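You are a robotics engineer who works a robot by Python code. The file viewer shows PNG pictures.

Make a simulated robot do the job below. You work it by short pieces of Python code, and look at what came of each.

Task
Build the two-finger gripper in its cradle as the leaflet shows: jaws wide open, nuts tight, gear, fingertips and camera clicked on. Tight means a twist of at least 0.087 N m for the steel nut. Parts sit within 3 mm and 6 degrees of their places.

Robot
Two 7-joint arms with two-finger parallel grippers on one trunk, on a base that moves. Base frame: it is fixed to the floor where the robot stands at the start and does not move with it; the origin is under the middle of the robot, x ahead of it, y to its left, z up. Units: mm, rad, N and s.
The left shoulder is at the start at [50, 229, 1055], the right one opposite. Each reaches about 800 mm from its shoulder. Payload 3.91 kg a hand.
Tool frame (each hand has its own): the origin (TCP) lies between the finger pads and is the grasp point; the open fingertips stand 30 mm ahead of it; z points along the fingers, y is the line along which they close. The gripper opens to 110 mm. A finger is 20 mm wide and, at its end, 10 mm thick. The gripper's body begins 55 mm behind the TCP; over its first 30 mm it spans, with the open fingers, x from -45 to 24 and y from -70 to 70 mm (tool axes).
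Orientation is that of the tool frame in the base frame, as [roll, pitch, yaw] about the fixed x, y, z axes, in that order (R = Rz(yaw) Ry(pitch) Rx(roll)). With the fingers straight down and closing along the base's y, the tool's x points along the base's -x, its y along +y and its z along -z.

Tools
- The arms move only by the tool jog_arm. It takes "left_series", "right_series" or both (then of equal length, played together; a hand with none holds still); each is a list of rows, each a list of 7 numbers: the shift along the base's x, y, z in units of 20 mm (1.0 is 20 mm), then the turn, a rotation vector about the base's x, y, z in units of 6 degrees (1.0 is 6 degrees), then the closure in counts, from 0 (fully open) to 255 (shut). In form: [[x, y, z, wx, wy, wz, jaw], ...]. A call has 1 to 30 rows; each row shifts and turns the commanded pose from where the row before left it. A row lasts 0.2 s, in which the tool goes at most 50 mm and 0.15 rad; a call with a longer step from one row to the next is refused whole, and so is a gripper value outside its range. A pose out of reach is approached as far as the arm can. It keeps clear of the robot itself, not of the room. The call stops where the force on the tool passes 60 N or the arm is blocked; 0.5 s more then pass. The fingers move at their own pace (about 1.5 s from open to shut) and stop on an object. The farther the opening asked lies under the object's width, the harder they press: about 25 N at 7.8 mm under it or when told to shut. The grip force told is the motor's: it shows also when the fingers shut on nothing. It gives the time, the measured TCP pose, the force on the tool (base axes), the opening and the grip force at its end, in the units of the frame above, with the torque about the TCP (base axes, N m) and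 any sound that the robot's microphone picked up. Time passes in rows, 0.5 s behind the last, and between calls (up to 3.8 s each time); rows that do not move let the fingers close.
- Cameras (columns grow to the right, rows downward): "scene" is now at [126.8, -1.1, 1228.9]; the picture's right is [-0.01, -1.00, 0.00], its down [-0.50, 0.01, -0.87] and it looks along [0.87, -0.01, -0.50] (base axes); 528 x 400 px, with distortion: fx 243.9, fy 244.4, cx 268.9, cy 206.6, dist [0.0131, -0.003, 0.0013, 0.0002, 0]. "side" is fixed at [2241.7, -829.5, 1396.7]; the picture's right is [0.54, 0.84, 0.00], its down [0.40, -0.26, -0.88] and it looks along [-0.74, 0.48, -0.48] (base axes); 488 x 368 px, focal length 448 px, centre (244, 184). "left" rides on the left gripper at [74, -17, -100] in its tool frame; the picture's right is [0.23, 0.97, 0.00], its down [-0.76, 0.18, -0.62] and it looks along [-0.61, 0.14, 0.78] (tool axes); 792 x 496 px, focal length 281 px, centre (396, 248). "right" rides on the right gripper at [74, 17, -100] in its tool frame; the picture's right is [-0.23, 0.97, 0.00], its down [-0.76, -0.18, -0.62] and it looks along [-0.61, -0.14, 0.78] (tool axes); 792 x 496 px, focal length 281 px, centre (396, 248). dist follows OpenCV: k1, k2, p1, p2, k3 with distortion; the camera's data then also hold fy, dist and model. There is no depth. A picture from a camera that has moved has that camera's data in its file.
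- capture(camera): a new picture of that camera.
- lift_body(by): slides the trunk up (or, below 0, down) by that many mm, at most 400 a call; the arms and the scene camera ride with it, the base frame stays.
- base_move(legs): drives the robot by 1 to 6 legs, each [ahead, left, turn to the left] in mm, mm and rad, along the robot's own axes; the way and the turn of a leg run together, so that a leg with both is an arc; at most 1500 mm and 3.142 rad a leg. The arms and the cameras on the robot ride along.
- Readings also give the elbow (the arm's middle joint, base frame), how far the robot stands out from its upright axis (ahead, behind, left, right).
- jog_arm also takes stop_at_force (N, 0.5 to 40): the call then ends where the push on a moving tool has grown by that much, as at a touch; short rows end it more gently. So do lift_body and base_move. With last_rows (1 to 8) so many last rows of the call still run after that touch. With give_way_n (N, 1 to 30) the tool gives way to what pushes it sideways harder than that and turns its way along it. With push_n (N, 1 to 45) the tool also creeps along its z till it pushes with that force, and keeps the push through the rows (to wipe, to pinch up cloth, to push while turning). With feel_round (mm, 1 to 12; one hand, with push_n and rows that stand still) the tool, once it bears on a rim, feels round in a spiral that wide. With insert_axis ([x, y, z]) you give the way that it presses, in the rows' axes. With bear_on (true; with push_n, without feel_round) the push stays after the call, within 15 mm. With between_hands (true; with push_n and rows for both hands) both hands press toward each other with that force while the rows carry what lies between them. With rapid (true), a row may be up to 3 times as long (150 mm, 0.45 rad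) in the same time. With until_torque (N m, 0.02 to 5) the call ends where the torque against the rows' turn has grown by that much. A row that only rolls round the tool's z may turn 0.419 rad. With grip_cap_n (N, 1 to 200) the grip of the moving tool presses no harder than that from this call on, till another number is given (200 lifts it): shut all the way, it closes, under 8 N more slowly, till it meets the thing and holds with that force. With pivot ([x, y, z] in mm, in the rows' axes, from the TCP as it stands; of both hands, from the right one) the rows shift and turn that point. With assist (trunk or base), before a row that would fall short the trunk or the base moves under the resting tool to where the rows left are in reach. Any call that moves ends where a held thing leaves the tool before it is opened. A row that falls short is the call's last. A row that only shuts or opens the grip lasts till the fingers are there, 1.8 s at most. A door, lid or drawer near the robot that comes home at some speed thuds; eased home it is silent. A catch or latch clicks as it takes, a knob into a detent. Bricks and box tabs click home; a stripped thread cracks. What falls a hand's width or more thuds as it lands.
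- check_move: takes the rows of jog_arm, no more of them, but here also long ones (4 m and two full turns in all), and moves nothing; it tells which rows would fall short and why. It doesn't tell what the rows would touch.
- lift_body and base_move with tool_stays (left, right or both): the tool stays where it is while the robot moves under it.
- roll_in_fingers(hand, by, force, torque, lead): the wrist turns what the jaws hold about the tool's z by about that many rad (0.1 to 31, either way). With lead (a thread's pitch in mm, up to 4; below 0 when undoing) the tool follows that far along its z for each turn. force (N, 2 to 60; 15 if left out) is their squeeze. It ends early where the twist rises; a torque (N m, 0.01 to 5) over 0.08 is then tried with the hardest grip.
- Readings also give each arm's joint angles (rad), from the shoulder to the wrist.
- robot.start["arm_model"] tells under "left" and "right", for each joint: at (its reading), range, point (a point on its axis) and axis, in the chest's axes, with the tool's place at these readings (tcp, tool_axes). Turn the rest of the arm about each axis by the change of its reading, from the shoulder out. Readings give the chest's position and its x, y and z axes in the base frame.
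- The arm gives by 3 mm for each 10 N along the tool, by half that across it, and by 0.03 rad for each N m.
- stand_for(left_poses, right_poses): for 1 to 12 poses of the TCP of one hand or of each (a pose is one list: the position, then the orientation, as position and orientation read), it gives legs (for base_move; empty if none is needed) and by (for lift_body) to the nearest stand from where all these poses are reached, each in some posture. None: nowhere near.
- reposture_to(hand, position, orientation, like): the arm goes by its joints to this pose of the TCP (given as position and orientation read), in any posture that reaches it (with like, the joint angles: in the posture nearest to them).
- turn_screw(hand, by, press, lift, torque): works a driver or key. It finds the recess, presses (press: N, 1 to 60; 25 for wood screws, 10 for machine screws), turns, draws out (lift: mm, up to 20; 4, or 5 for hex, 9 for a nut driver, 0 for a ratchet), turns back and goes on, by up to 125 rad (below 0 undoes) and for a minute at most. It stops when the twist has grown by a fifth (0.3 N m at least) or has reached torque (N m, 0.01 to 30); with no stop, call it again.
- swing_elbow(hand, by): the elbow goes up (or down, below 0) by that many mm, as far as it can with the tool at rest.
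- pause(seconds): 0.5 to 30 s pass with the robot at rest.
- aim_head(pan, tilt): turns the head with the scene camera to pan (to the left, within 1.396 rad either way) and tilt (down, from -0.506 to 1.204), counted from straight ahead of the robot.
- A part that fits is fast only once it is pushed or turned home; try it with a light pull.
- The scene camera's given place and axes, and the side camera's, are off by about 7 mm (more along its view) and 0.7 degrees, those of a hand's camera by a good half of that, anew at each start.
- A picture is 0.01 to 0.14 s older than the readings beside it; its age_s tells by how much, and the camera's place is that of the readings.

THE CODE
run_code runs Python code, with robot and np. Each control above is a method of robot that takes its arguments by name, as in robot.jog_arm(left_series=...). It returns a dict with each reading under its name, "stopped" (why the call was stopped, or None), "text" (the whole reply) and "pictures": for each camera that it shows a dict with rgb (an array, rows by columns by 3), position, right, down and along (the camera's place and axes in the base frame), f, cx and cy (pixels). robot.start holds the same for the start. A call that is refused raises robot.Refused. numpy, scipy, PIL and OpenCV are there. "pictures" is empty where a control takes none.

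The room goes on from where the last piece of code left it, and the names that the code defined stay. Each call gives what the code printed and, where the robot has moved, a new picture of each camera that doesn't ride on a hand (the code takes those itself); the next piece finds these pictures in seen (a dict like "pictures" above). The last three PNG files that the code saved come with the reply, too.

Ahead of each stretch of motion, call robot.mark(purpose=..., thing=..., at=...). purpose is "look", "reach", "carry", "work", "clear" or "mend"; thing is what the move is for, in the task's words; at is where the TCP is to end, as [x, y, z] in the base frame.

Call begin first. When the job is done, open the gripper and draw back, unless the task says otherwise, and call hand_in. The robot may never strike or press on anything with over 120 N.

Request:
begin()

```text
The code runs in /workdir/runs/start0.
time: 0.0
left_position: [395.6, 128.9, 1120.4]
left_orientation: [-3.14, 0.001, -3.141]
left_contact_force: [0.6, -0.1, 0.4]
left_torque: [0.02, 0.02, 0.02]
left_gripper_width: 110.3
left_gripper_force: 0.1
left_joint angles: [2.012, 0.562, -1.306, 1.655, -1.115, 2.011, -1.892]
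left_elbow: [294.3, 377.3, 1176.6]
right_position: [479.4, -188.2, 1130.4]
right_orientation: [3.141, 0.001, -3.141]
right_contact_force: [0.2, 0.9, 0.7]
right_torque: [0.0, -0.05, 0.01]
right_gripper_width: 110.1
right_gripper_force: 0.1
right_joint angles: [2.068, 0.564, -1.478, 1.318, -1.225, 2.011, -2.288]
right_elbow: [289.7, -377.6, 1185.6]
trunk travel left (down, up): [-275.0, 228.0]
robot x, y, heading: [1.3, 2.8, 0.003]
stands out: [528.0, 295.0, 445.0, 443.0]
chest position: [-0.2, -0.9, 1054.7]
chest axes: [[1.0, 0.0, 0.0], [0.0, 1.0, 0.0], [0.0, 0.0, 1.0]]
head pan, tilt: [-0.01, 0.524]
at 0 s; pictures: scene, side
```

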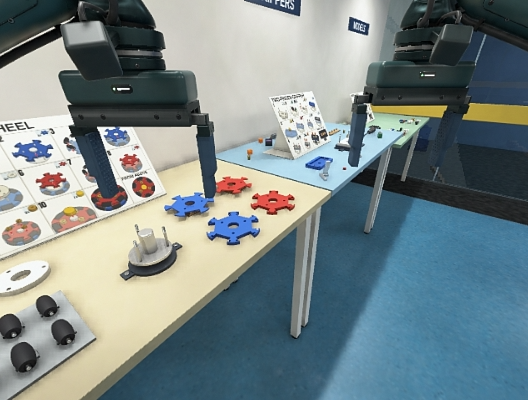

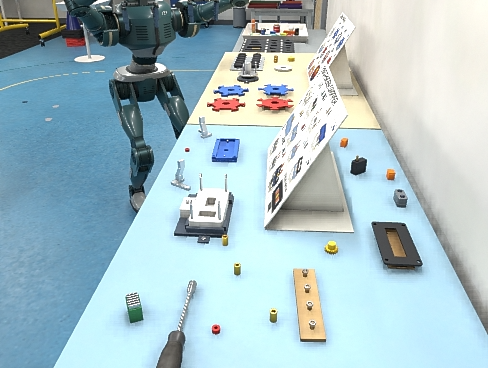

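```python
import os, json
from PIL import Image
print(os.getcwd(), os.listdir('.'))
s=robot.start
for k,v in s.items():
    if k not in('pictures','text'): print(k, v)
for k,p in s['pictures'].items():
    print(k,{a:(b if a!='rgb' else b.shape) for a,b in p.items()})
def big(rgb,name,box=None,sc=3):
    im=Image.fromarray(rgb)
    if box: im=im.crop(box)
    im=im.resize((int(im.width*sc),int(im.height*sc)),Image.LANCZOS); im.save(name)
big(s['pictures']['scene']['rgb'],'a.png',sc=3)
big(s['pictures']['side']['rgb'],'b.png',sc=3)
print([m for m in dir(robot) if not m.startswith('_')])
```

```text
/workdir/runs/start0 ['now.json', '.link', '.new', '.mark', '.shown', 'printed.txt', 'pics']
stopped None
time 0.0
left_position [395.6, 128.9, 1120.4]
left_orientation [-3.14, 0.001, -3.141]
left_contact_force [0.6, -0.1, 0.4]
left_torque [0.02, 0.02, 0.02]
left_gripper_width 110.3
left_gripper_force 0.1
left_joint angles [2.012, 0.562, -1.306, 1.655, -1.115, 2.011, -1.892]
left_elbow [294.3, 377.3, 1176.6]
right_position [479.4, -188.2, 1130.4]
right_orientation [3.141, 0.001, -3.141]
right_contact_force [0.2, 0.9, 0.7]
right_torque [0.0, -0.05, 0.01]
right_gripper_width 110.1
right_gripper_force 0.1
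right_joint angles [2.068, 0.564, -1.478, 1.318, -1.225, 2.011, -2.288]
right_elbow [289.7, -377.6, 1185.6]
trunk travel left (down, up) [-275.0, 228.0]
robot x, y, heading [1.3, 2.8, 0.003]
stands out [528.0, 295.0, 445.0, 443.0]
chest position [-0.2, -0.9, 1054.7]
chest axes [[1.0, 0.0, 0.0], [0.0, 1.0, 0.0], [0.0, 0.0, 1.0]]
head pan, tilt [-0.01, 0.524]
arm_model {'left': {'at': [2.01306, 0.562, -1.30481, 1.65475, -1.11457, 2.00992, -1.89194], 'range': [[-1.15192, 2.96706], [-0.40143, 2.56563], [-2.56563, 2.56563], [0.03491, 2.51327], [-2.86234, 2.86234], [-2.00713, 2.00713], [-3.00197, 3.00197]], 'point': [[50.0, 164.6, 0.0], [50.0, 229.0, 0.0], [121.1, 278.6, 33.7], [294.1, 377.9, 121.4], [337.5, 304.7, 170.3], [396.0, 129.6, 257.1], [396.0, 129.6, 202.1]], 'axis': [[0.0, -1.0, 0.0], [-0.4279, 0.0, 0.9038], [-0.7648, -0.5329, -0.3621], [0.5395, -0.2224, -0.8121], [-0.2868, 0.8582, -0.4256], [0.9483, 0.3172, 0.0007], [-0.0008, 0.0003, 1.0]], 'slides': [False, False, False, False, False, False, False], 'tcp': [396.2, 129.6, 67.1], 'tool_axes': [[-1.0, -0.0016, -0.0008], [-0.0016, 1.0, -0.0003], [0.0008, -0.0003, -1.0]]}, 'right': {'at': [2.06839, 0.56426, -1.47847, 1.31842, -1.22452, 2.00992, -2.28865], 'range': [[-1.15192, 2.96706], [-0.40143, 2.56563], [-2.56563, 2.56563], [0.03491, 2.51327], [-2.86234, 2.86234], [-2.00713, 2.00713], [-3.00197, 3.00197]], 'point': [[50.0, -164.6, 0.0], [50.0, -229.0, 0.0], [119.1, -278.7, 37.5], [288.7, -377.9, 131.7], [358.1, -327.1, 178.7], [479.7, -188.1, 265.5], [479.7, -188.1, 210.5]], 'axis': [[0.0, -1.0, 0.0], [0.4773, 0.0, -0.8788], [0.7426, -0.5347, 0.4033], [-0.5186, -0.0779, 0.8515], [0.5959, 0.6812, 0.4253], [-0.7528, 0.6583, 0.0004], [-0.0002, 0.0004, -1.0]], 'slides': [False, False, False, False, False, False, False],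 'tcp': [479.7, -188.1, 75.5], 'tool_axes': [[-1.0, 0.0007, 0.0002], [0.0007, 1.0, 0.0004], [-0.0002, 0.0004, -1.0]]}}
scene {'position': array([ 1.2680e+02, -1.1000e+00,  1.2289e+03]), 'right': array([-0.0104, -0.9999,  0.    ]), 'down': array([-0.4997,  0.0052, -0.8662]), 'along': array([ 0.8661, -0.009 , -0.4997]), 'f': 243.9, 'cx': 268.9, 'cy': 206.6, 'fy': 244.4, 'dist': array([ 0.0131, -0.003 ,  0.0013,  0.0002,  0.    ]), 'model': 'radial', 'age_s': 0.096, 'rgb': (400, 528, 3)}
right {'position': array([ 407. , -171.9, 1231. ]), 'right': array([ 2.278e-01,  9.737e-01, -2.000e-04]), 'down': array([ 0.7614, -0.1781,  0.6233]), 'along': array([ 0.6069, -0.1422, -0.7819]), 'f': 280.8, 'cx': 396.0, 'cy': 248.0, 'age_s': 0.078, 'rgb': (496, 792, 3)}
left {'position': array([ 321.6,  111.1, 1222.3]), 'right': array([-2.291e-01,  9.734e-01, -7.000e-04]), 'down': array([0.7608, 0.1796, 0.6236]), 'along': array([ 0.6071,  0.1423, -0.7817]), 'f': 280.8, 'cx': 396.0, 'cy': 248.0, 'age_s': 0.069, 'rgb': (496, 792, 3)}
side {'position': array([2241.7, -829.5, 1396.7]), 'right': array([0.5418, 0.8405, 0.    ]), 'down': array([ 0.4037, -0.2602, -0.8771]), 'along': array([-0.7373,  0.4752, -0.4803]), 'f': 447.6, 'cx': 244.0, 'cy': 184.0, 'age_s': 0.075, 'rgb': (368, 488, 3)}
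['Refused', 'start']
at 0 s; pictures: a.png, b.png
```

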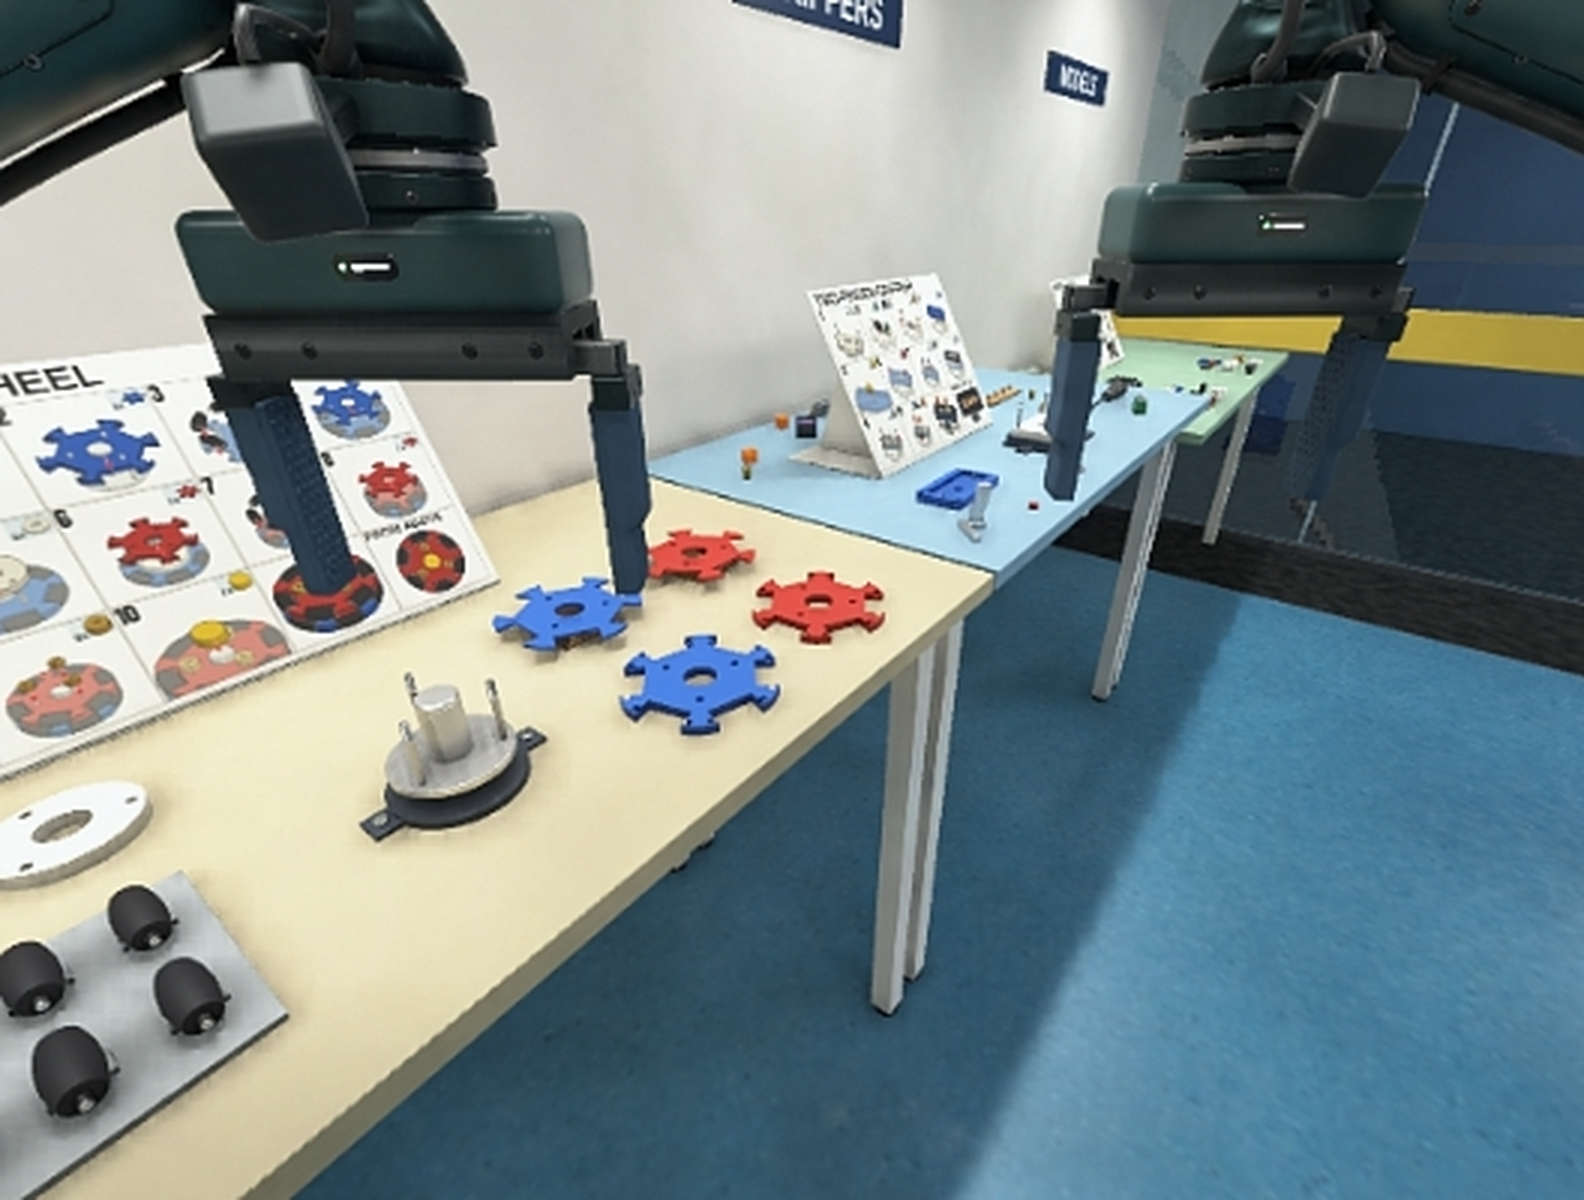

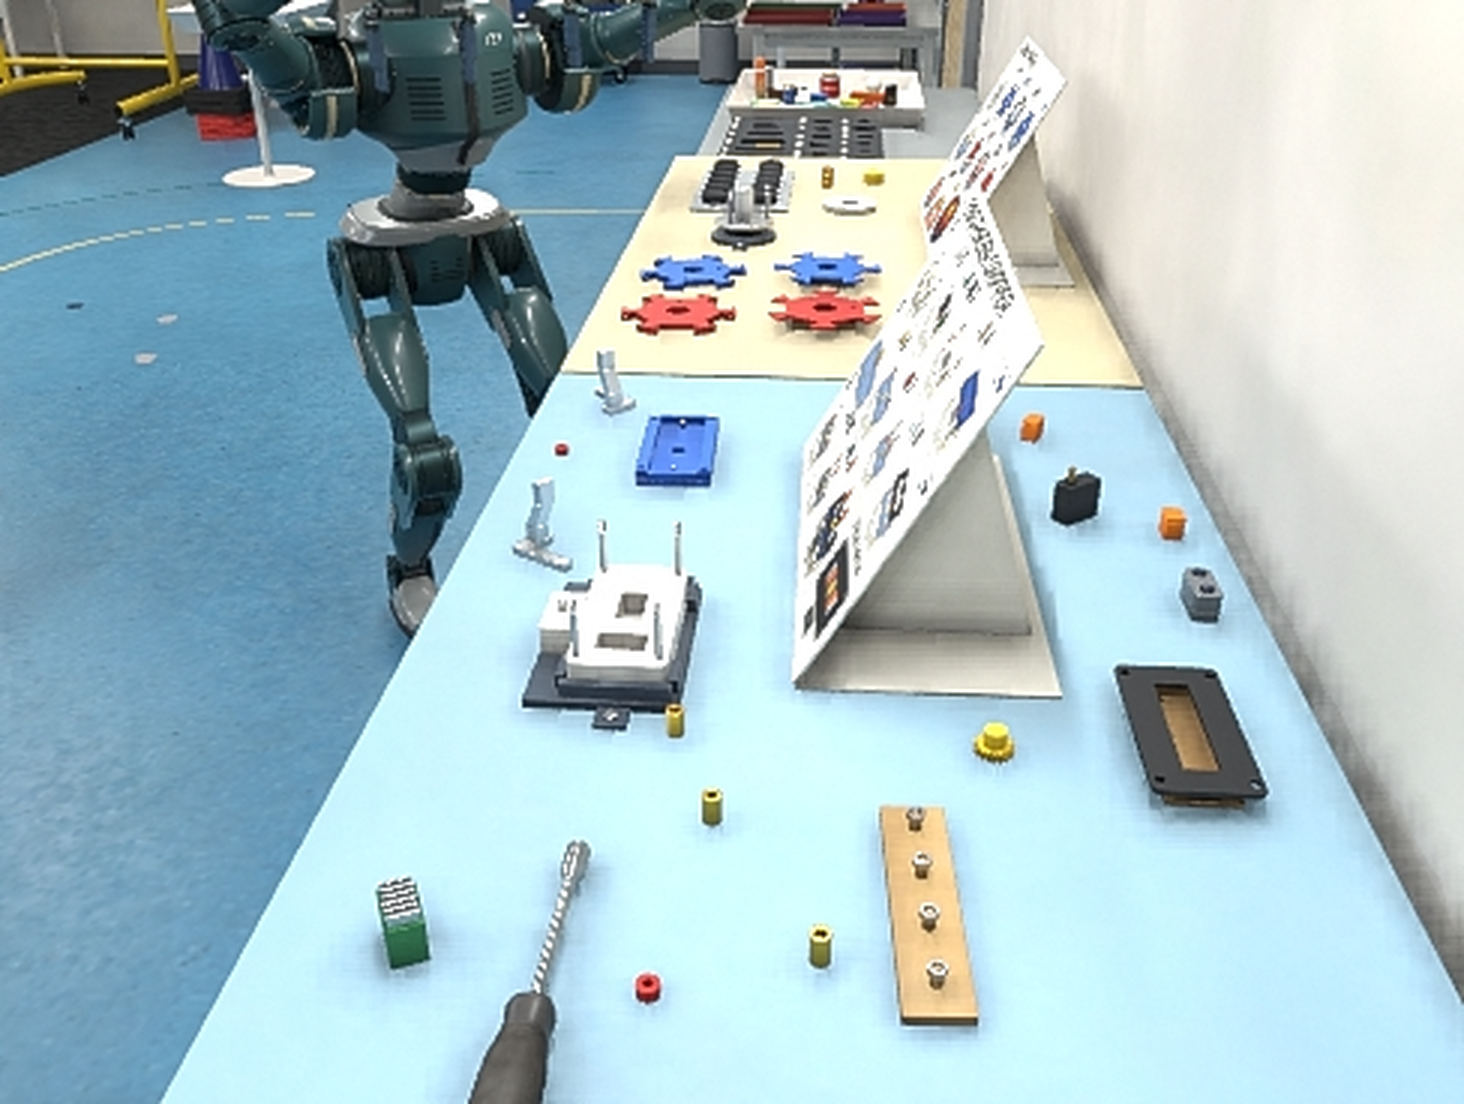

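```python
import cv2
from scipy.spatial.transform import Rotation as Rot
np.set_printoptions(precision=2,suppress=True,linewidth=160)
def camR(p): return np.array([p['right'],p['down'],p['along']],float).T
def ray(p,u,v):
    fy=p.get('fy',p['f'])
    if 'dist' in p and p['dist'] is not None:
        K=np.array([[p['f'],0,p['cx']],[0,fy,p['cy']],[0,0,1.]])
        x,y=cv2.undistortPoints(np.array([[[u,v]]],float),K,np.array(p['dist'],float))[0,0]
    else:
        x,y=(u-p['cx'])/p['f'],(v-p['cy'])/fy
    d=camR(p)@np.array([x,y,1.]); return np.array(p['position'],float),d/np.linalg.norm(d)
def onz(p,u,v,z):
    o,d=ray(p,u,v); return o+d*(z-o[2])/d[2]
def proj(p,X):
    X=np.atleast_2d(np.array(X,float)); c=(X-np.array(p['position']))@camR(p)
    fy=p.get('fy',p['f'])
    K=np.array([[p['f'],0,p['cx']],[0,fy,p['cy']],[0,0,1.]])
    d=np.array(p['dist'],float) if p.get('dist') is not None else np.zeros(5)
    return cv2.projectPoints(c,np.zeros(3),np.zeros(3),K,d)[0][:,0]
def tri(*obs):
    A=np.zeros((3,3));b=np.zeros(3);rs=[]
    for p,u,v in obs:
        o,d=ray(p,u,v);M=np.eye(3)-np.outer(d,d);A+=M;b+=M@o;rs.append((o,M))
    X=np.linalg.solve(A,b); return X,[round(float(np.linalg.norm(M@(X-o))),1) for o,M in rs]
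S0=s['pictures']['scene'];D0=s['pictures']['side']
for n,a,b in [('corner',(995,575),(560,373)),('red',(1033,506),(561,449)),('blue',(957,488),(678,448)),('green',(1139,405),(403,925)),('redw',(820,601),(679,311)),('bluew',(700,675),(692,269)),('orange',(749,456),(1032,426)),('backc',(650,473),(1143,388)),('leafL',(884,476),(805,445)),('leafR',(993,424),(795,683)),('leaftop',(936,273),(1044,345))]:
    print(n,tri((S0,a[0]/3,a[1]/3),(D0,b[0]/3,b[1]/3)))
big(s['pictures']['left']['rgb'],'a.png',sc=1.5)
big(s['pictures']['right']['rgb'],'b.png',sc=1.5)
```

```text
corner (array([ 918.33, -224.32,  837.65]), [12.3, 12.3])
red (array([1123.  , -325.07,  845.47]), [13.0, 13.0])
blue (array([1195.86, -231.21,  848.86]), [11.7, 11.7])
green (array([1664.26, -693.16,  852.17]), [13.6, 13.6])
redw (array([839.46, -14.92, 848.17]), [10.0, 10.0])
bluew (array([693.35,  97.11, 848.11]), [6.3, 6.3])
orange (array([1357.38,   91.43,  852.18]), [10.1, 10.1])
backc (array([1339.74,  265.13,  839.02]), [21.3, 21.3])
leafL (array([1262.62, -126.34,  848.51]), [13.5, 13.5])
leafR (array([1586.21, -371.92,  843.65]), [17.4, 17.4])
leaftop (array([1696.46, -262.44, 1109.12]), [11.2, 11.2])
at 0 s; pictures: a.png, b.png
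```

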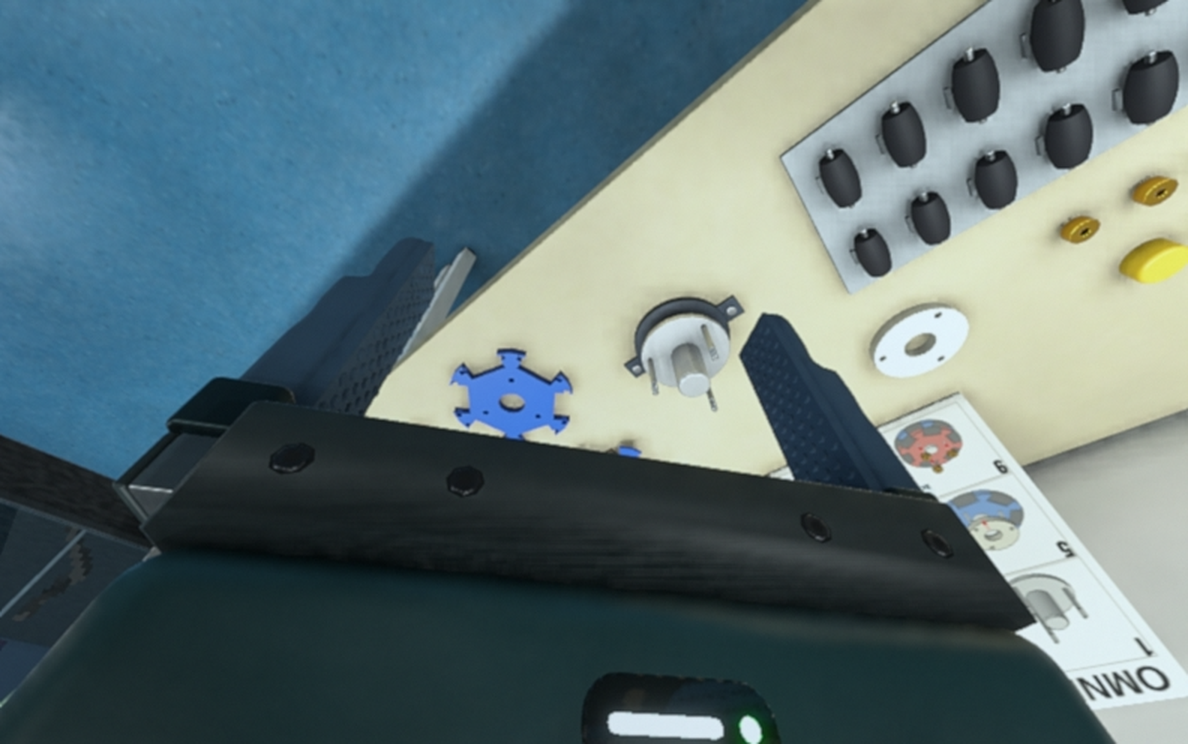

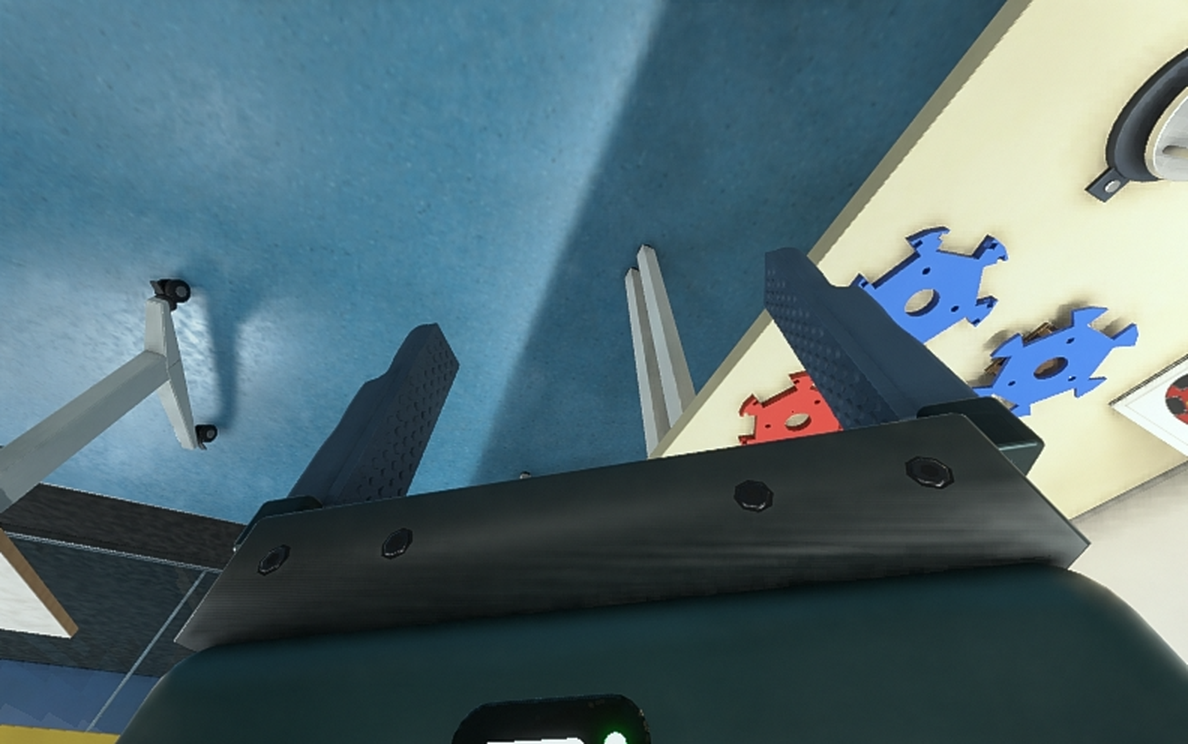

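```python
R0=s['pictures']['right'];L0=s['pictures']['left']
print('wheel',onz(R0,170/1.5,293/1.5,20),onz(R0,205/1.5,435/1.5,20))
print('leg',onz(R0,645/1.5,245/1.5,0),onz(S0,885/3,1015/3,0),onz(S0,1100/3,700/3,0))
for z in (840,):
    print('edge scene',[onz(S0,u/3,v/3,z) for u,v in [(240,1197),(995,575),(1210,393)]])
    print('edge side',[onz(D0,u/3,v/3,z) for u,v in [(162,1100),(560,373),(675,157)]])
    print('back side',[onz(D0,u/3,v/3,z) for u,v in [(1462,1005),(1143,388)]])
    print('edge right',[onz(R0,u/1.5,v/1.5,z) for u,v in [(1030,0),(660,457)]])
    print('edge left',[onz(L0,u/1.5,v/1.5,z) for u,v in [(820,0),(385,378)]])
for n,(u,v) in dict(cradle=(620,670),green=(403,955),drvtip=(577,850),drvh=(510,1100),red2=(648,995),sp1=(675,735),sp2=(711,820),sp3=(820,962),nut1=(916,825),nut4=(937,985),gear=(994,755),cover=(1190,750),cam=(1202,610),or1=(1172,535),or2=(1032,437),servo=(1076,515),blue=(678,455),jaw1=(613,405),jaw2=(540,555),red1=(561,452),leafR=(795,683),leafRb=(1060,693)).items():
    print(n,onz(D0,u/3,v/3,840))
def topdown(p,x0,x1,y0,y1,z,res=1.0,T=None):
    # image: up = +x, right = -y
    xs=np.arange(x1,x0,-res);ys=np.arange(y1,y0,-res)
    X,Y=np.meshgrid(xs,ys,indexing='ij');P=np.stack([X,Y,np.full_like(X,z)],-1).reshape(-1,3)
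    if T is not None: P=T(P)
    uv=proj(p,P).reshape(len(xs),len(ys),2).astype(np.float32)
    return cv2.remap(p['rgb'],uv[...,0],uv[...,1],cv2.INTER_CUBIC)
Image.fromarray(topdown(D0,700,2200,-1000,400,840,1.2)).save('a.png')
```

```text
wheel [  723.4  -1639.44    20.  ] [ 1304.76 -2050.62    20.  ]
leg [ 920.93 -134.59    0.  ] [ 888.2  -144.67   -0.  ] [1797.45 -845.52    0.  ]
edge scene [array([288.3, 251.1, 840. ]), array([ 905.03, -233.02,  840.  ]), array([1824.47, -937.1 ,  840.  ])]
edge side [array([1708.72, -821.38,  840.  ]), array([ 923.39, -213.29,  840.  ]), array([ 40.23, 462.91, 840.  ])]
back side [array([2021.83, -223.92,  840.  ]), array([1315.64,  310.58,  840.  ])]
edge right [array([456.95, 128.26, 840.  ]), array([ 881.49, -187.14,  840.  ])]
edge left [array([267.74, 256.23, 840.  ]), array([683.68, -56.25, 840.  ])]
cradle [1495.59 -447.73  840.  ]
green [1680.99 -686.36  840.  ]
drvtip [1655.88 -565.2   840.  ]
drvh [1801.97 -676.71  840.  ]
red2 [1780.23 -585.91  840.  ]
sp1 [1587.13 -454.49  840.  ]
sp2 [1676.64 -481.11  840.  ]
sp3 [1811.19 -494.01  840.  ]
nut1 [1750.62 -375.2   840.  ]
nut4 [1859.15 -450.45  840.  ]
gear [1723.46 -284.64  840.  ]
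cover [1791.53 -168.81  840.  ]
cam [1672.07  -15.    840.  ]
or1 [1571.47   65.01  840.  ]
or2 [1347.5   112.01  840.  ]
servo [1497.67   22.02  840.  ]
blue [1189.23 -215.05  840.  ]
jaw1 [1040.01 -207.73  840.  ]
jaw2 [1302.21 -420.35  840.  ]
red1 [1119.72 -309.61  840.  ]
leafR [1580.1  -348.18  840.  ]
leafRb [1694.56 -194.23  840.  ]
at 0 s; pictures: a.png
```

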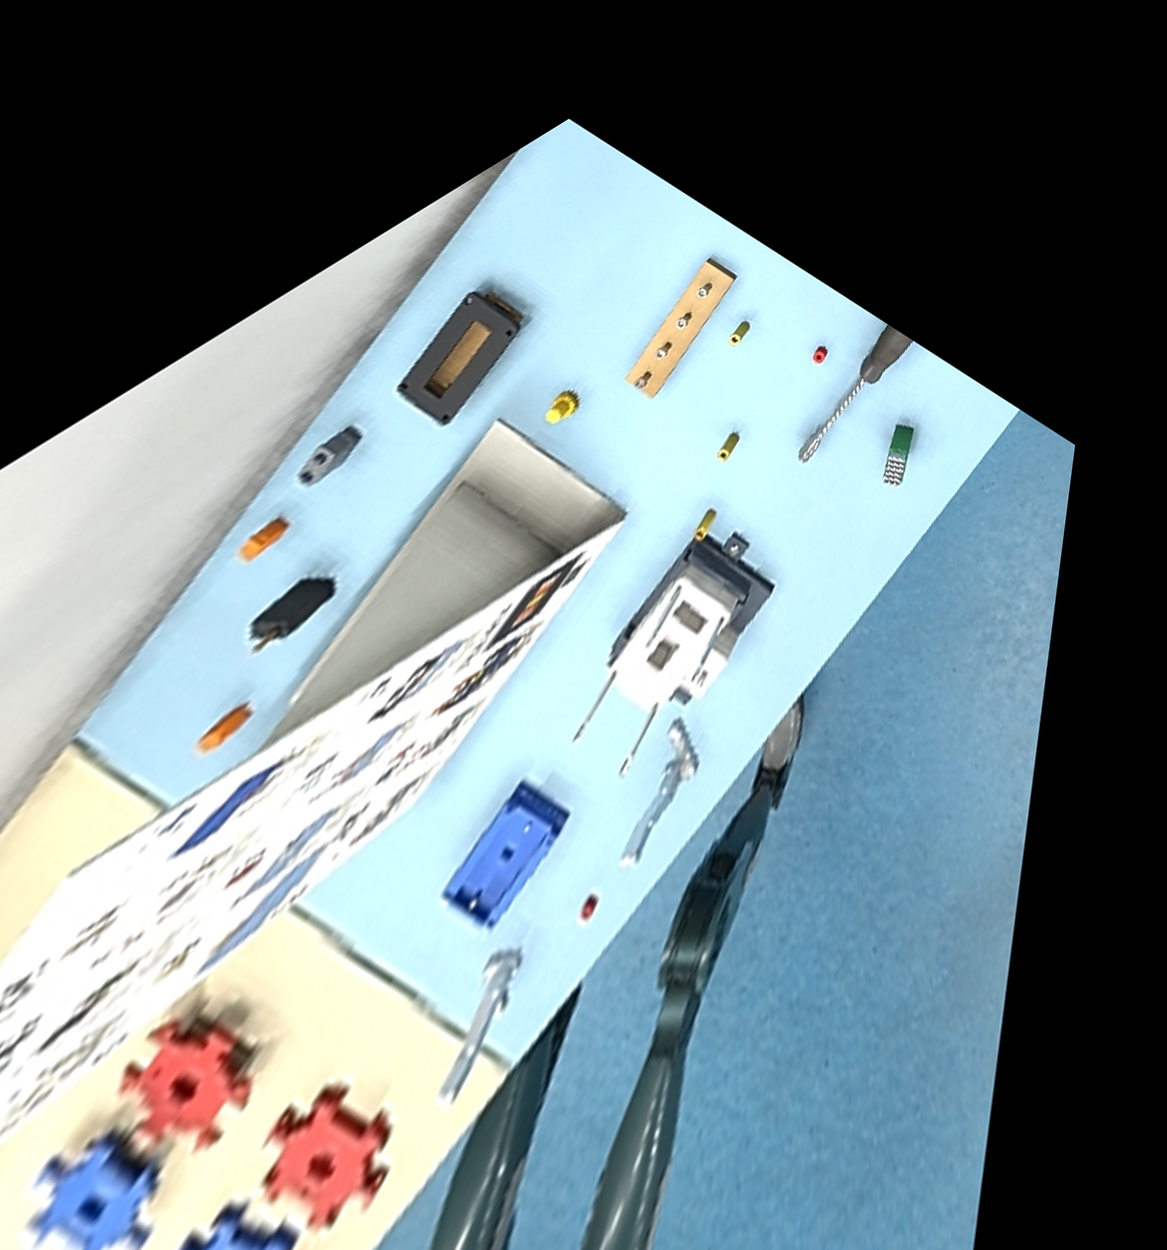

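```python
TH=0.913
nv=np.array([np.cos(TH),np.sin(TH),0]);lv=np.array([-np.sin(TH),np.cos(TH),0])
def leg_to(cur,tgt):
    x,y,h=cur; X,Y,H=tgt; th=H-h
    D=np.array([[np.cos(h),np.sin(h)],[-np.sin(h),np.cos(h)]])@np.array([X-x,Y-y])
    if abs(th)<1e-4: return [float(D[0]),float(D[1]),0.0]
    V=np.array([[np.sin(th),-(1-np.cos(th))],[1-np.cos(th),np.sin(th)]])/th
    a=np.linalg.solve(V,D); return [float(a[0]),float(a[1]),float(th)]
tg=nv*110+lv*(-1375)
leg=leg_to(s['robot x, y, heading'],[tg[0],tg[1],TH]);print(tg,leg)
robot.mark(purpose="reach",thing="cradle with the gripper kit",at=[float(v) for v in tg+nv*479-lv*188+np.array([0,0,1130])])
r=robot.base_move(legs=[leg]);print(r['text'])
```

```text
[1155.35 -753.59    0.  ] [725.4381541271257, -1230.732681697524, 0.91]
time: 11.0
left_position: [1292.5, -360.8, 1122.1]
left_orientation: [-3.141, 0.0, -2.223]
left_contact_force: [0.1, 0.2, 0.8]
left_torque: [-0.02, 0.02, 0.02]
left_gripper_width: 110.3
left_gripper_force: 0.1
left_joint angles: [2.012, 0.562, -1.306, 1.655, -1.115, 2.011, -1.892]
left_elbow: [1035.0, -291.1, 1176.1]
right_position: [1596.2, -488.4, 1130.0]
right_orientation: [3.142, -0.001, -2.224]
right_contact_force: [0.1, -0.2, -0.4]
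right_torque: [0.02, 0.0, 0.02]
right_gripper_width: 110.1
right_gripper_force: 0.0
right_joint angles: [2.068, 0.564, -1.478, 1.318, -1.225, 2.011, -2.288]
right_elbow: [1630.0, -753.5, 1186.5]
trunk travel left (down, up): [-275.0, 228.0]
robot x, y, heading: [1153.3, -754.0, 0.912]
stands out: [528.0, 295.0, 446.0, 443.0]
chest position: [1154.3, -754.1, 1055.0]
chest axes: [[0.6083, 0.7937, 0.0], [-0.7937, 0.6083, -0.0003], [-0.0002, 0.0001, 1.0]]
head pan, tilt: [-0.01, 0.524]
cut short: leg 1
at 11 s; pictures: scene, side
```

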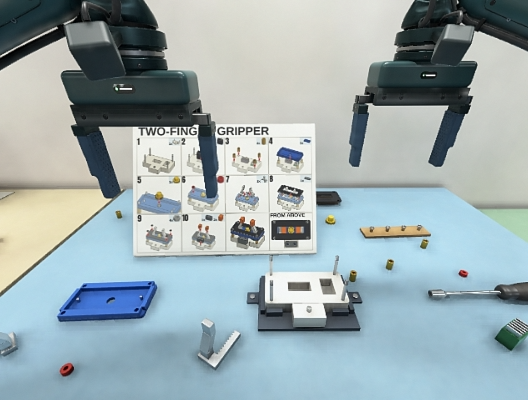

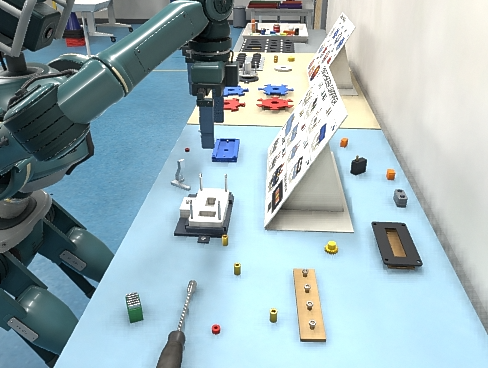

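```python
print(r['stopped'], r.keys())
S1=seen['scene'];D1=seen['side']
print({a:b for a,b in S1.items() if a!='rgb'})
big(S1['rgb'],'a.png',sc=3)
big(S1['rgb'],'b.png',box=(125,118,325,262),sc=8)
c=robot.capture(camera='right');print(c.keys());R1=c['pictures']['right']
L1=robot.capture(camera='left')['pictures']['left']
Image.fromarray(np.vstack([L1['rgb'],R1['rgb']])).resize((1188,1488),Image.LANCZOS).save('c.png')
```

```text
None dict_keys(['stopped', 'text', 'time', 'left_position', 'left_orientation', 'left_contact_force', 'left_torque', 'left_gripper_width', 'left_gripper_force', 'left_joint angles', 'left_elbow', 'right_position', 'right_orientation', 'right_contact_force', 'right_torque', 'right_gripper_width', 'right_gripper_force', 'right_joint angles', 'right_elbow', 'trunk travel left (down, up)', 'robot x, y, heading', 'stands out', 'chest position', 'chest axes', 'head pan, tilt', 'cut short', 'pictures'])
{'position': array([1232.8, -654.2, 1228.9]), 'right': array([ 0.79, -0.62,  0.  ]), 'down': array([-0.31, -0.39, -0.87]), 'along': array([ 0.53,  0.68, -0.5 ]), 'f': 243.9, 'cx': 268.9, 'cy': 206.6, 'fy': 244.4, 'dist': array([ 0.01, -0.  ,  0.  ,  0.  ,  0.  ]), 'model': 'radial', 'age_s': 0.069}
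dict_keys(['stopped', 'text', 'taken', 'pictures'])
at 11 s; pictures: a.png, b.png, c.png
```

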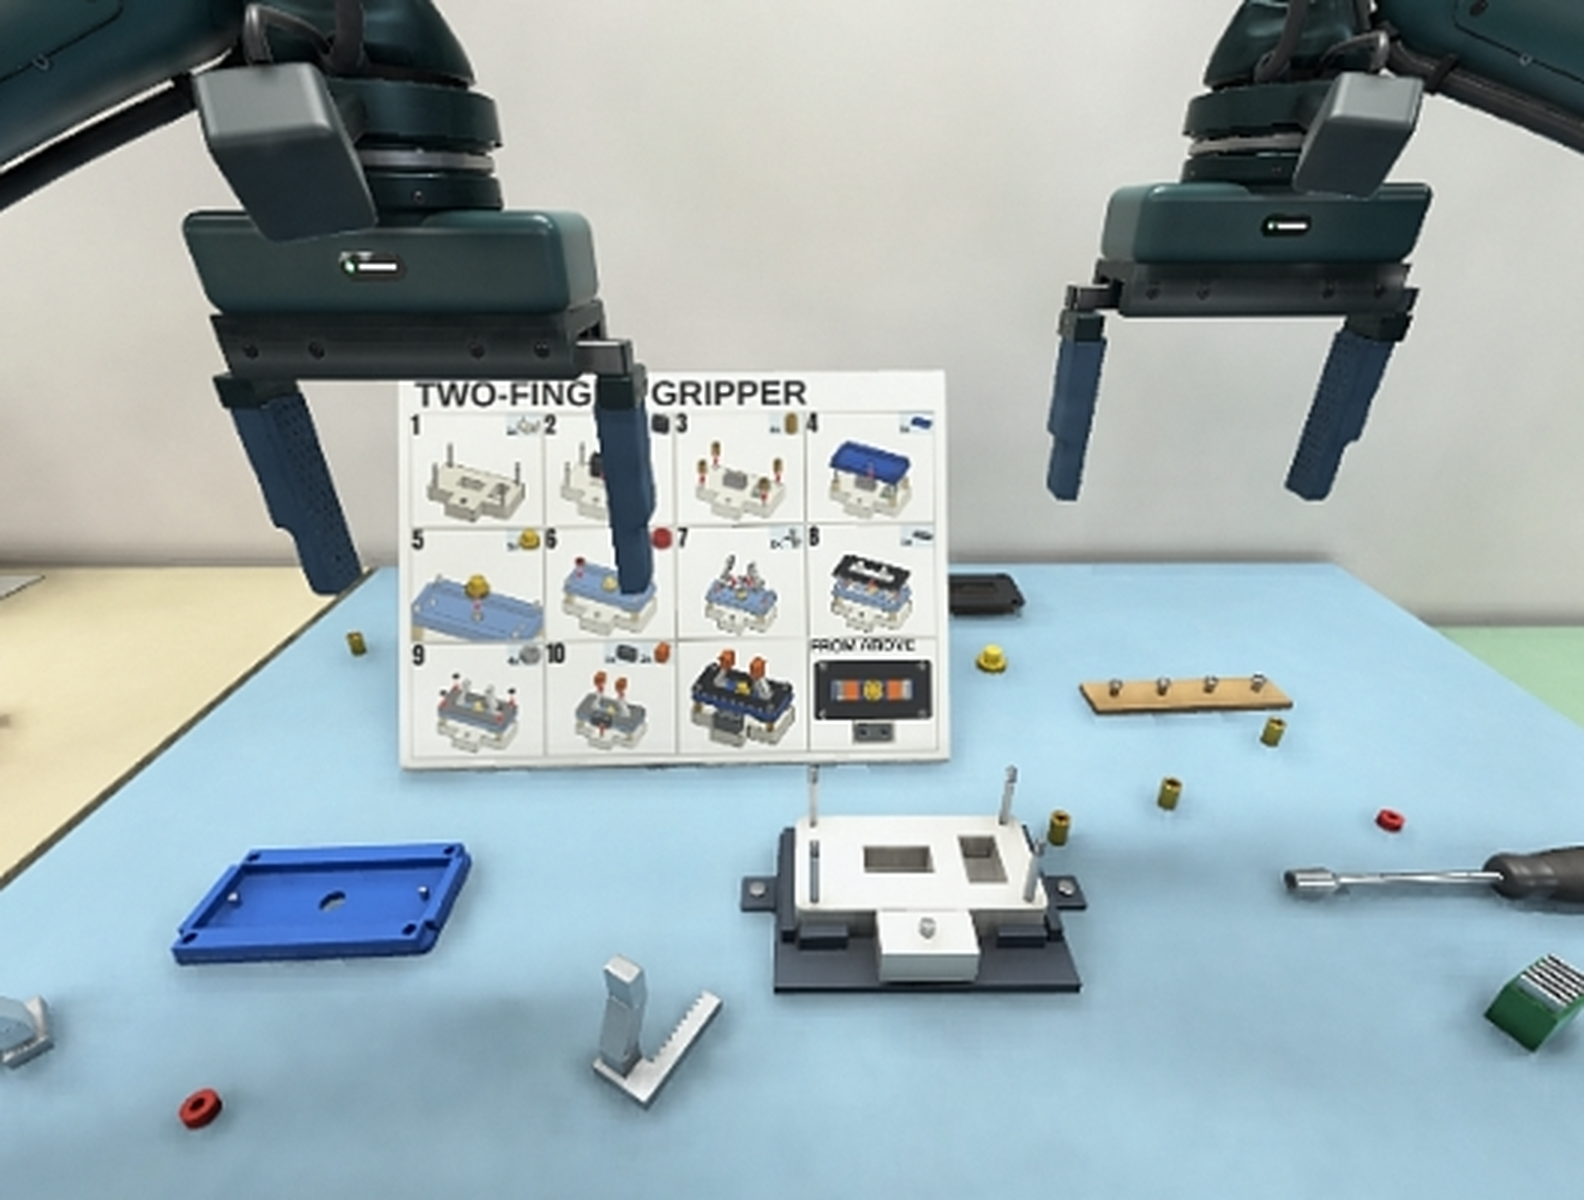

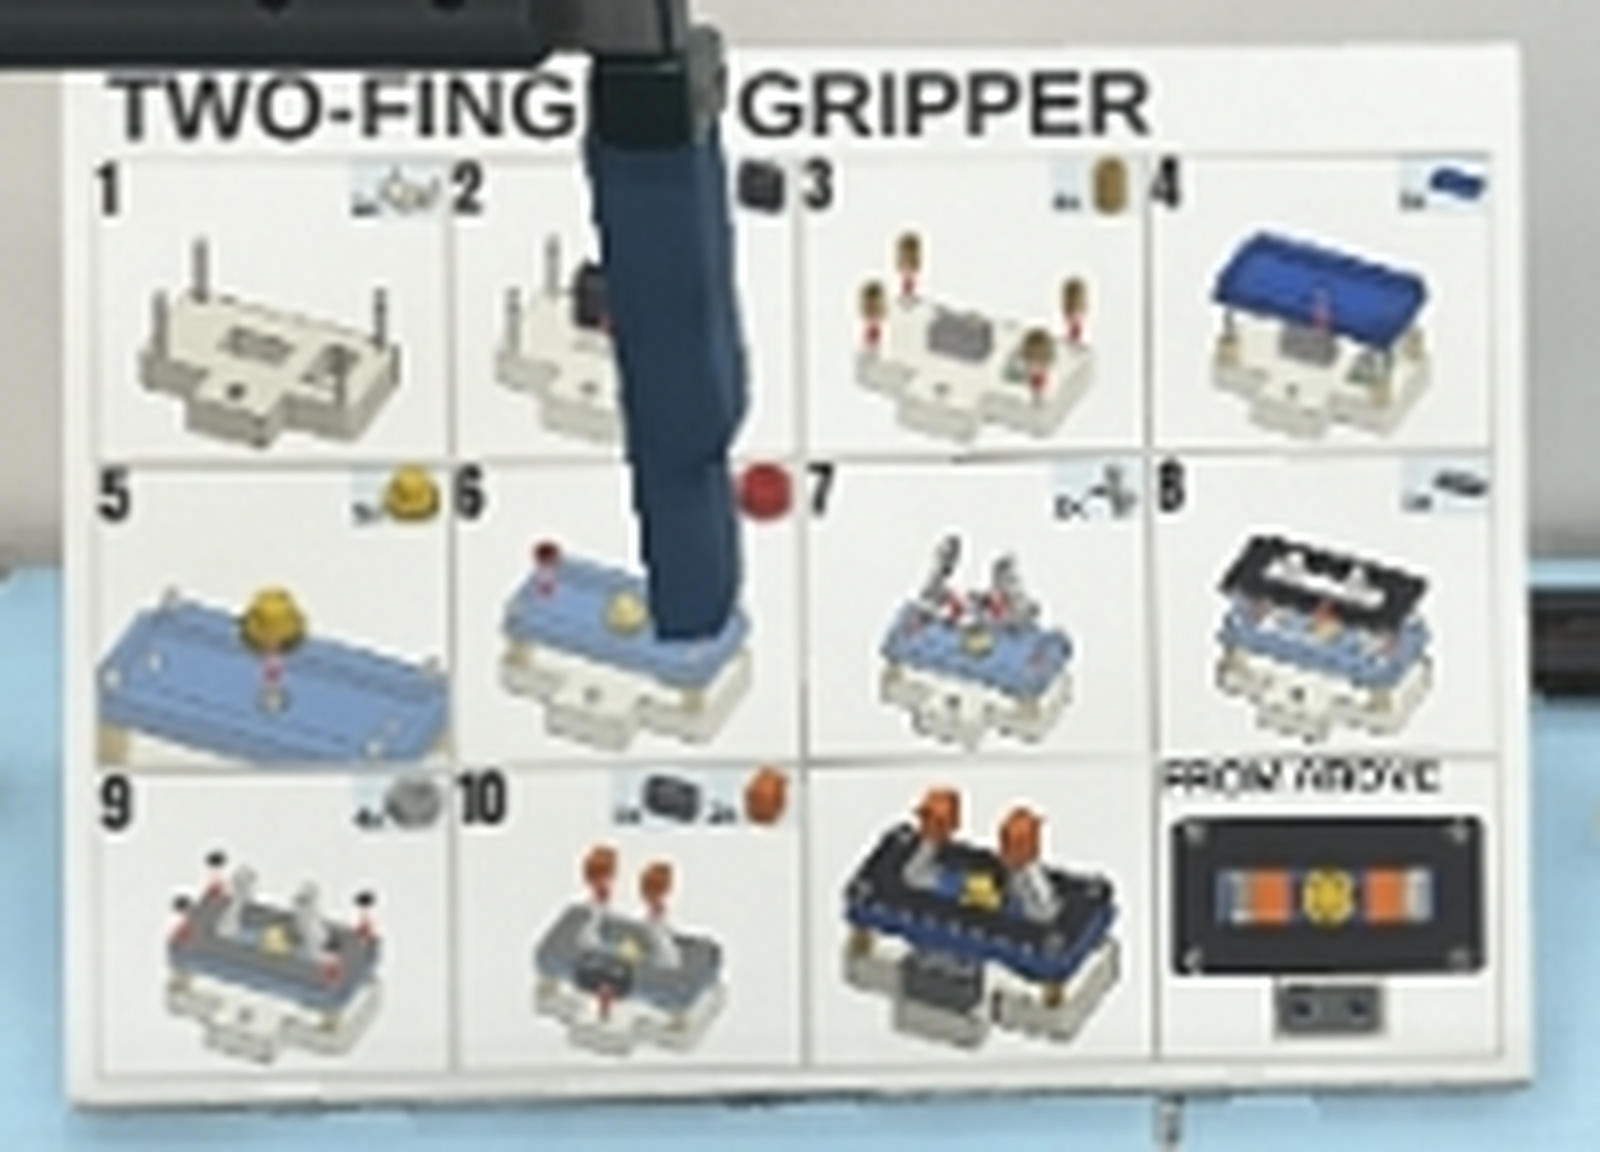

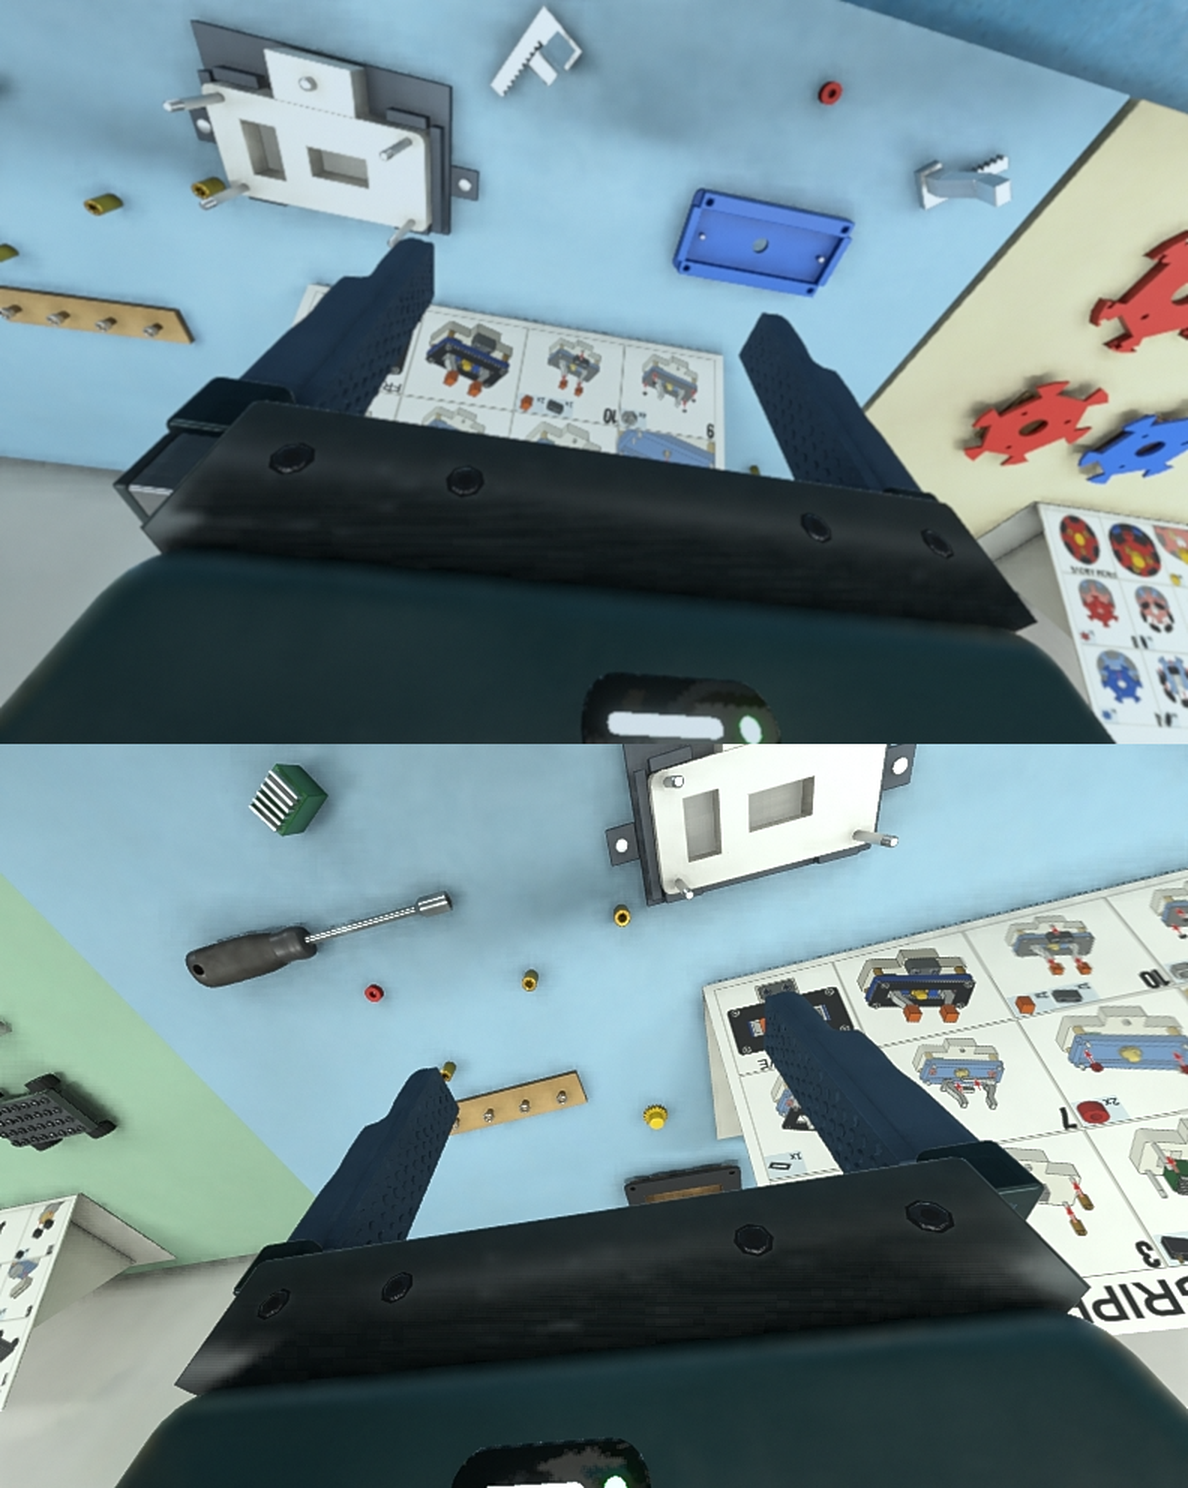

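```python
O=np.array([1153.3,-754.0,0.]);RW=Rot.from_euler('z',TH).as_matrix()
def toW(P): return (np.array(P,float)-O)@RW
def toB(P): return np.array(P,float)@RW.T+O
def camW(p):
    q=dict(p);q['position']=toW(p['position'])
    for k in('right','down','along'): q[k]=np.array(p[k],float)@RW
    return q
s1,d1,l1,r1,s0=[camW(p) for p in (S1,D1,L1,R1,S0)]
def Lp(u,v): return (l1,(u+.5)/1.5-.5,(v+.5)/1.5-.5)
def Rp(u,v): return (r1,(u+.5)/1.5-.5,(v-744+.5)/1.5-.5)
def Sp(u,v): return (s1,(u+.5)/3-.5,(v+.5)/3-.5)
def Dp(u,v): return (d1,(u+.5)/3-.5,(v+.5)/3-.5)
print('screwR',tri(Lp(204,126),Rp(621,845),Sp(1066,887)),tri(Lp(204,126),Rp(621,845)))
print('screwL',tri(Lp(465,185),Rp(901,765),Sp(757,888)),tri(Lp(465,185),Rp(901,765)))
print('leafBR',tri(Lp(311,285),Rp(703,985),Sp(951,758)))
print('leafBL',tri(Lp(722,354),Sp(400,767)))
print('leafTR',tri(Dp(1044,345),Sp(945,371)))
print('red1',tri(Lp(831,92),Sp(201,1105)),'red2',tri(Rp(374,993),Sp(1390,817)))
print('gear',tri(Rp(656,1122),Sp(993,650),Dp(994,729)))
print('green',tri(Rp(276,800),Sp(1555,980),Dp(400,897)))
print('sp4',tri(Sp(356,643),(s0,747/3,470/3)))
for n,(u,v) in dict(gear=(994,755),cover=(1190,750),cam=(1202,610),or1=(1172,535),or2=(1032,437),servo=(1076,515),blue=(678,455),jaw1=(613,405),jaw2=(540,555),red1=(561,452),leafR=(795,683),leafRb=(1060,693),screwR=(612,716),back=(1462,1005),back2=(1143,388),front=(162,1100)).items():
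    print(n,onz(*Dp(u,v),840))
big(np.rot90(R1['rgb'],2).copy(),'a.png',box=(0,90,340,420),sc=4.5)
big(D0['rgb'],'b.png',box=(325,125,435,215),sc=12)
big(D0['rgb'],'c.png',box=(160,105,260,255),sc=9)
```

```text
screwR (array([ 444.99, -163.46,  855.  ]), [1.4, 4.8, 3.6]) (array([ 445.31, -160.82,  859.25]), [2.7, 2.7])
screwL (array([442.22,  31.08, 857.66]), [1.9, 4.7, 3.9]) (array([442.42,  32.79, 859.98]), [2.8, 2.8])
leafBR (array([ 569.32, -110.97,  853.44]), [1.2, 5.3, 5.9])
leafBL (array([550.64, 303.62, 859.59]), [3.2, 3.2])
leafTR (array([ 728.04, -113.86, 1112.16]), [2.0, 2.0])
red1 (array([315.36, 282.31, 861.9 ]), [2.5, 2.5]) red2 (array([ 512.26, -415.08,  845.18]), [4.3, 4.3])
gear (array([ 713.06, -174.35,  865.42]), [4.2, 8.0, 4.5])
green (array([ 369.96, -379.84,  882.59]), [0.7, 9.6, 9.9])
sp4 (array([728.9 , 427.43, 854.95]), [3.8, 3.8])
gear [ 719.42 -163.18  840.  ]
cover [ 852.84 -146.2   840.  ]
cam [901.5  42.8 840. ]
or1 [903.27 171.65 840.  ]
or2 [803.3  378.26 840.  ]
servo [824.   203.88 840.  ]
blue [447.18 303.36 840.  ]
jaw1 [361.49 426.32 840.  ]
jaw2 [353.84  87.84 840.  ]
red1 [329.66 300.56 840.  ]
leafR [581.29 -88.4  840.  ]
leafRb [773.32 -84.87 840.  ]
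screwR [ 454.31 -140.65  840.  ]
back [ 950.21 -362.55  840.  ]
back2 [941.13 525.33 840.  ]
front [ 285.49 -480.19  840.  ]
at 11 s; pictures: a.png, b.png, c.png
```

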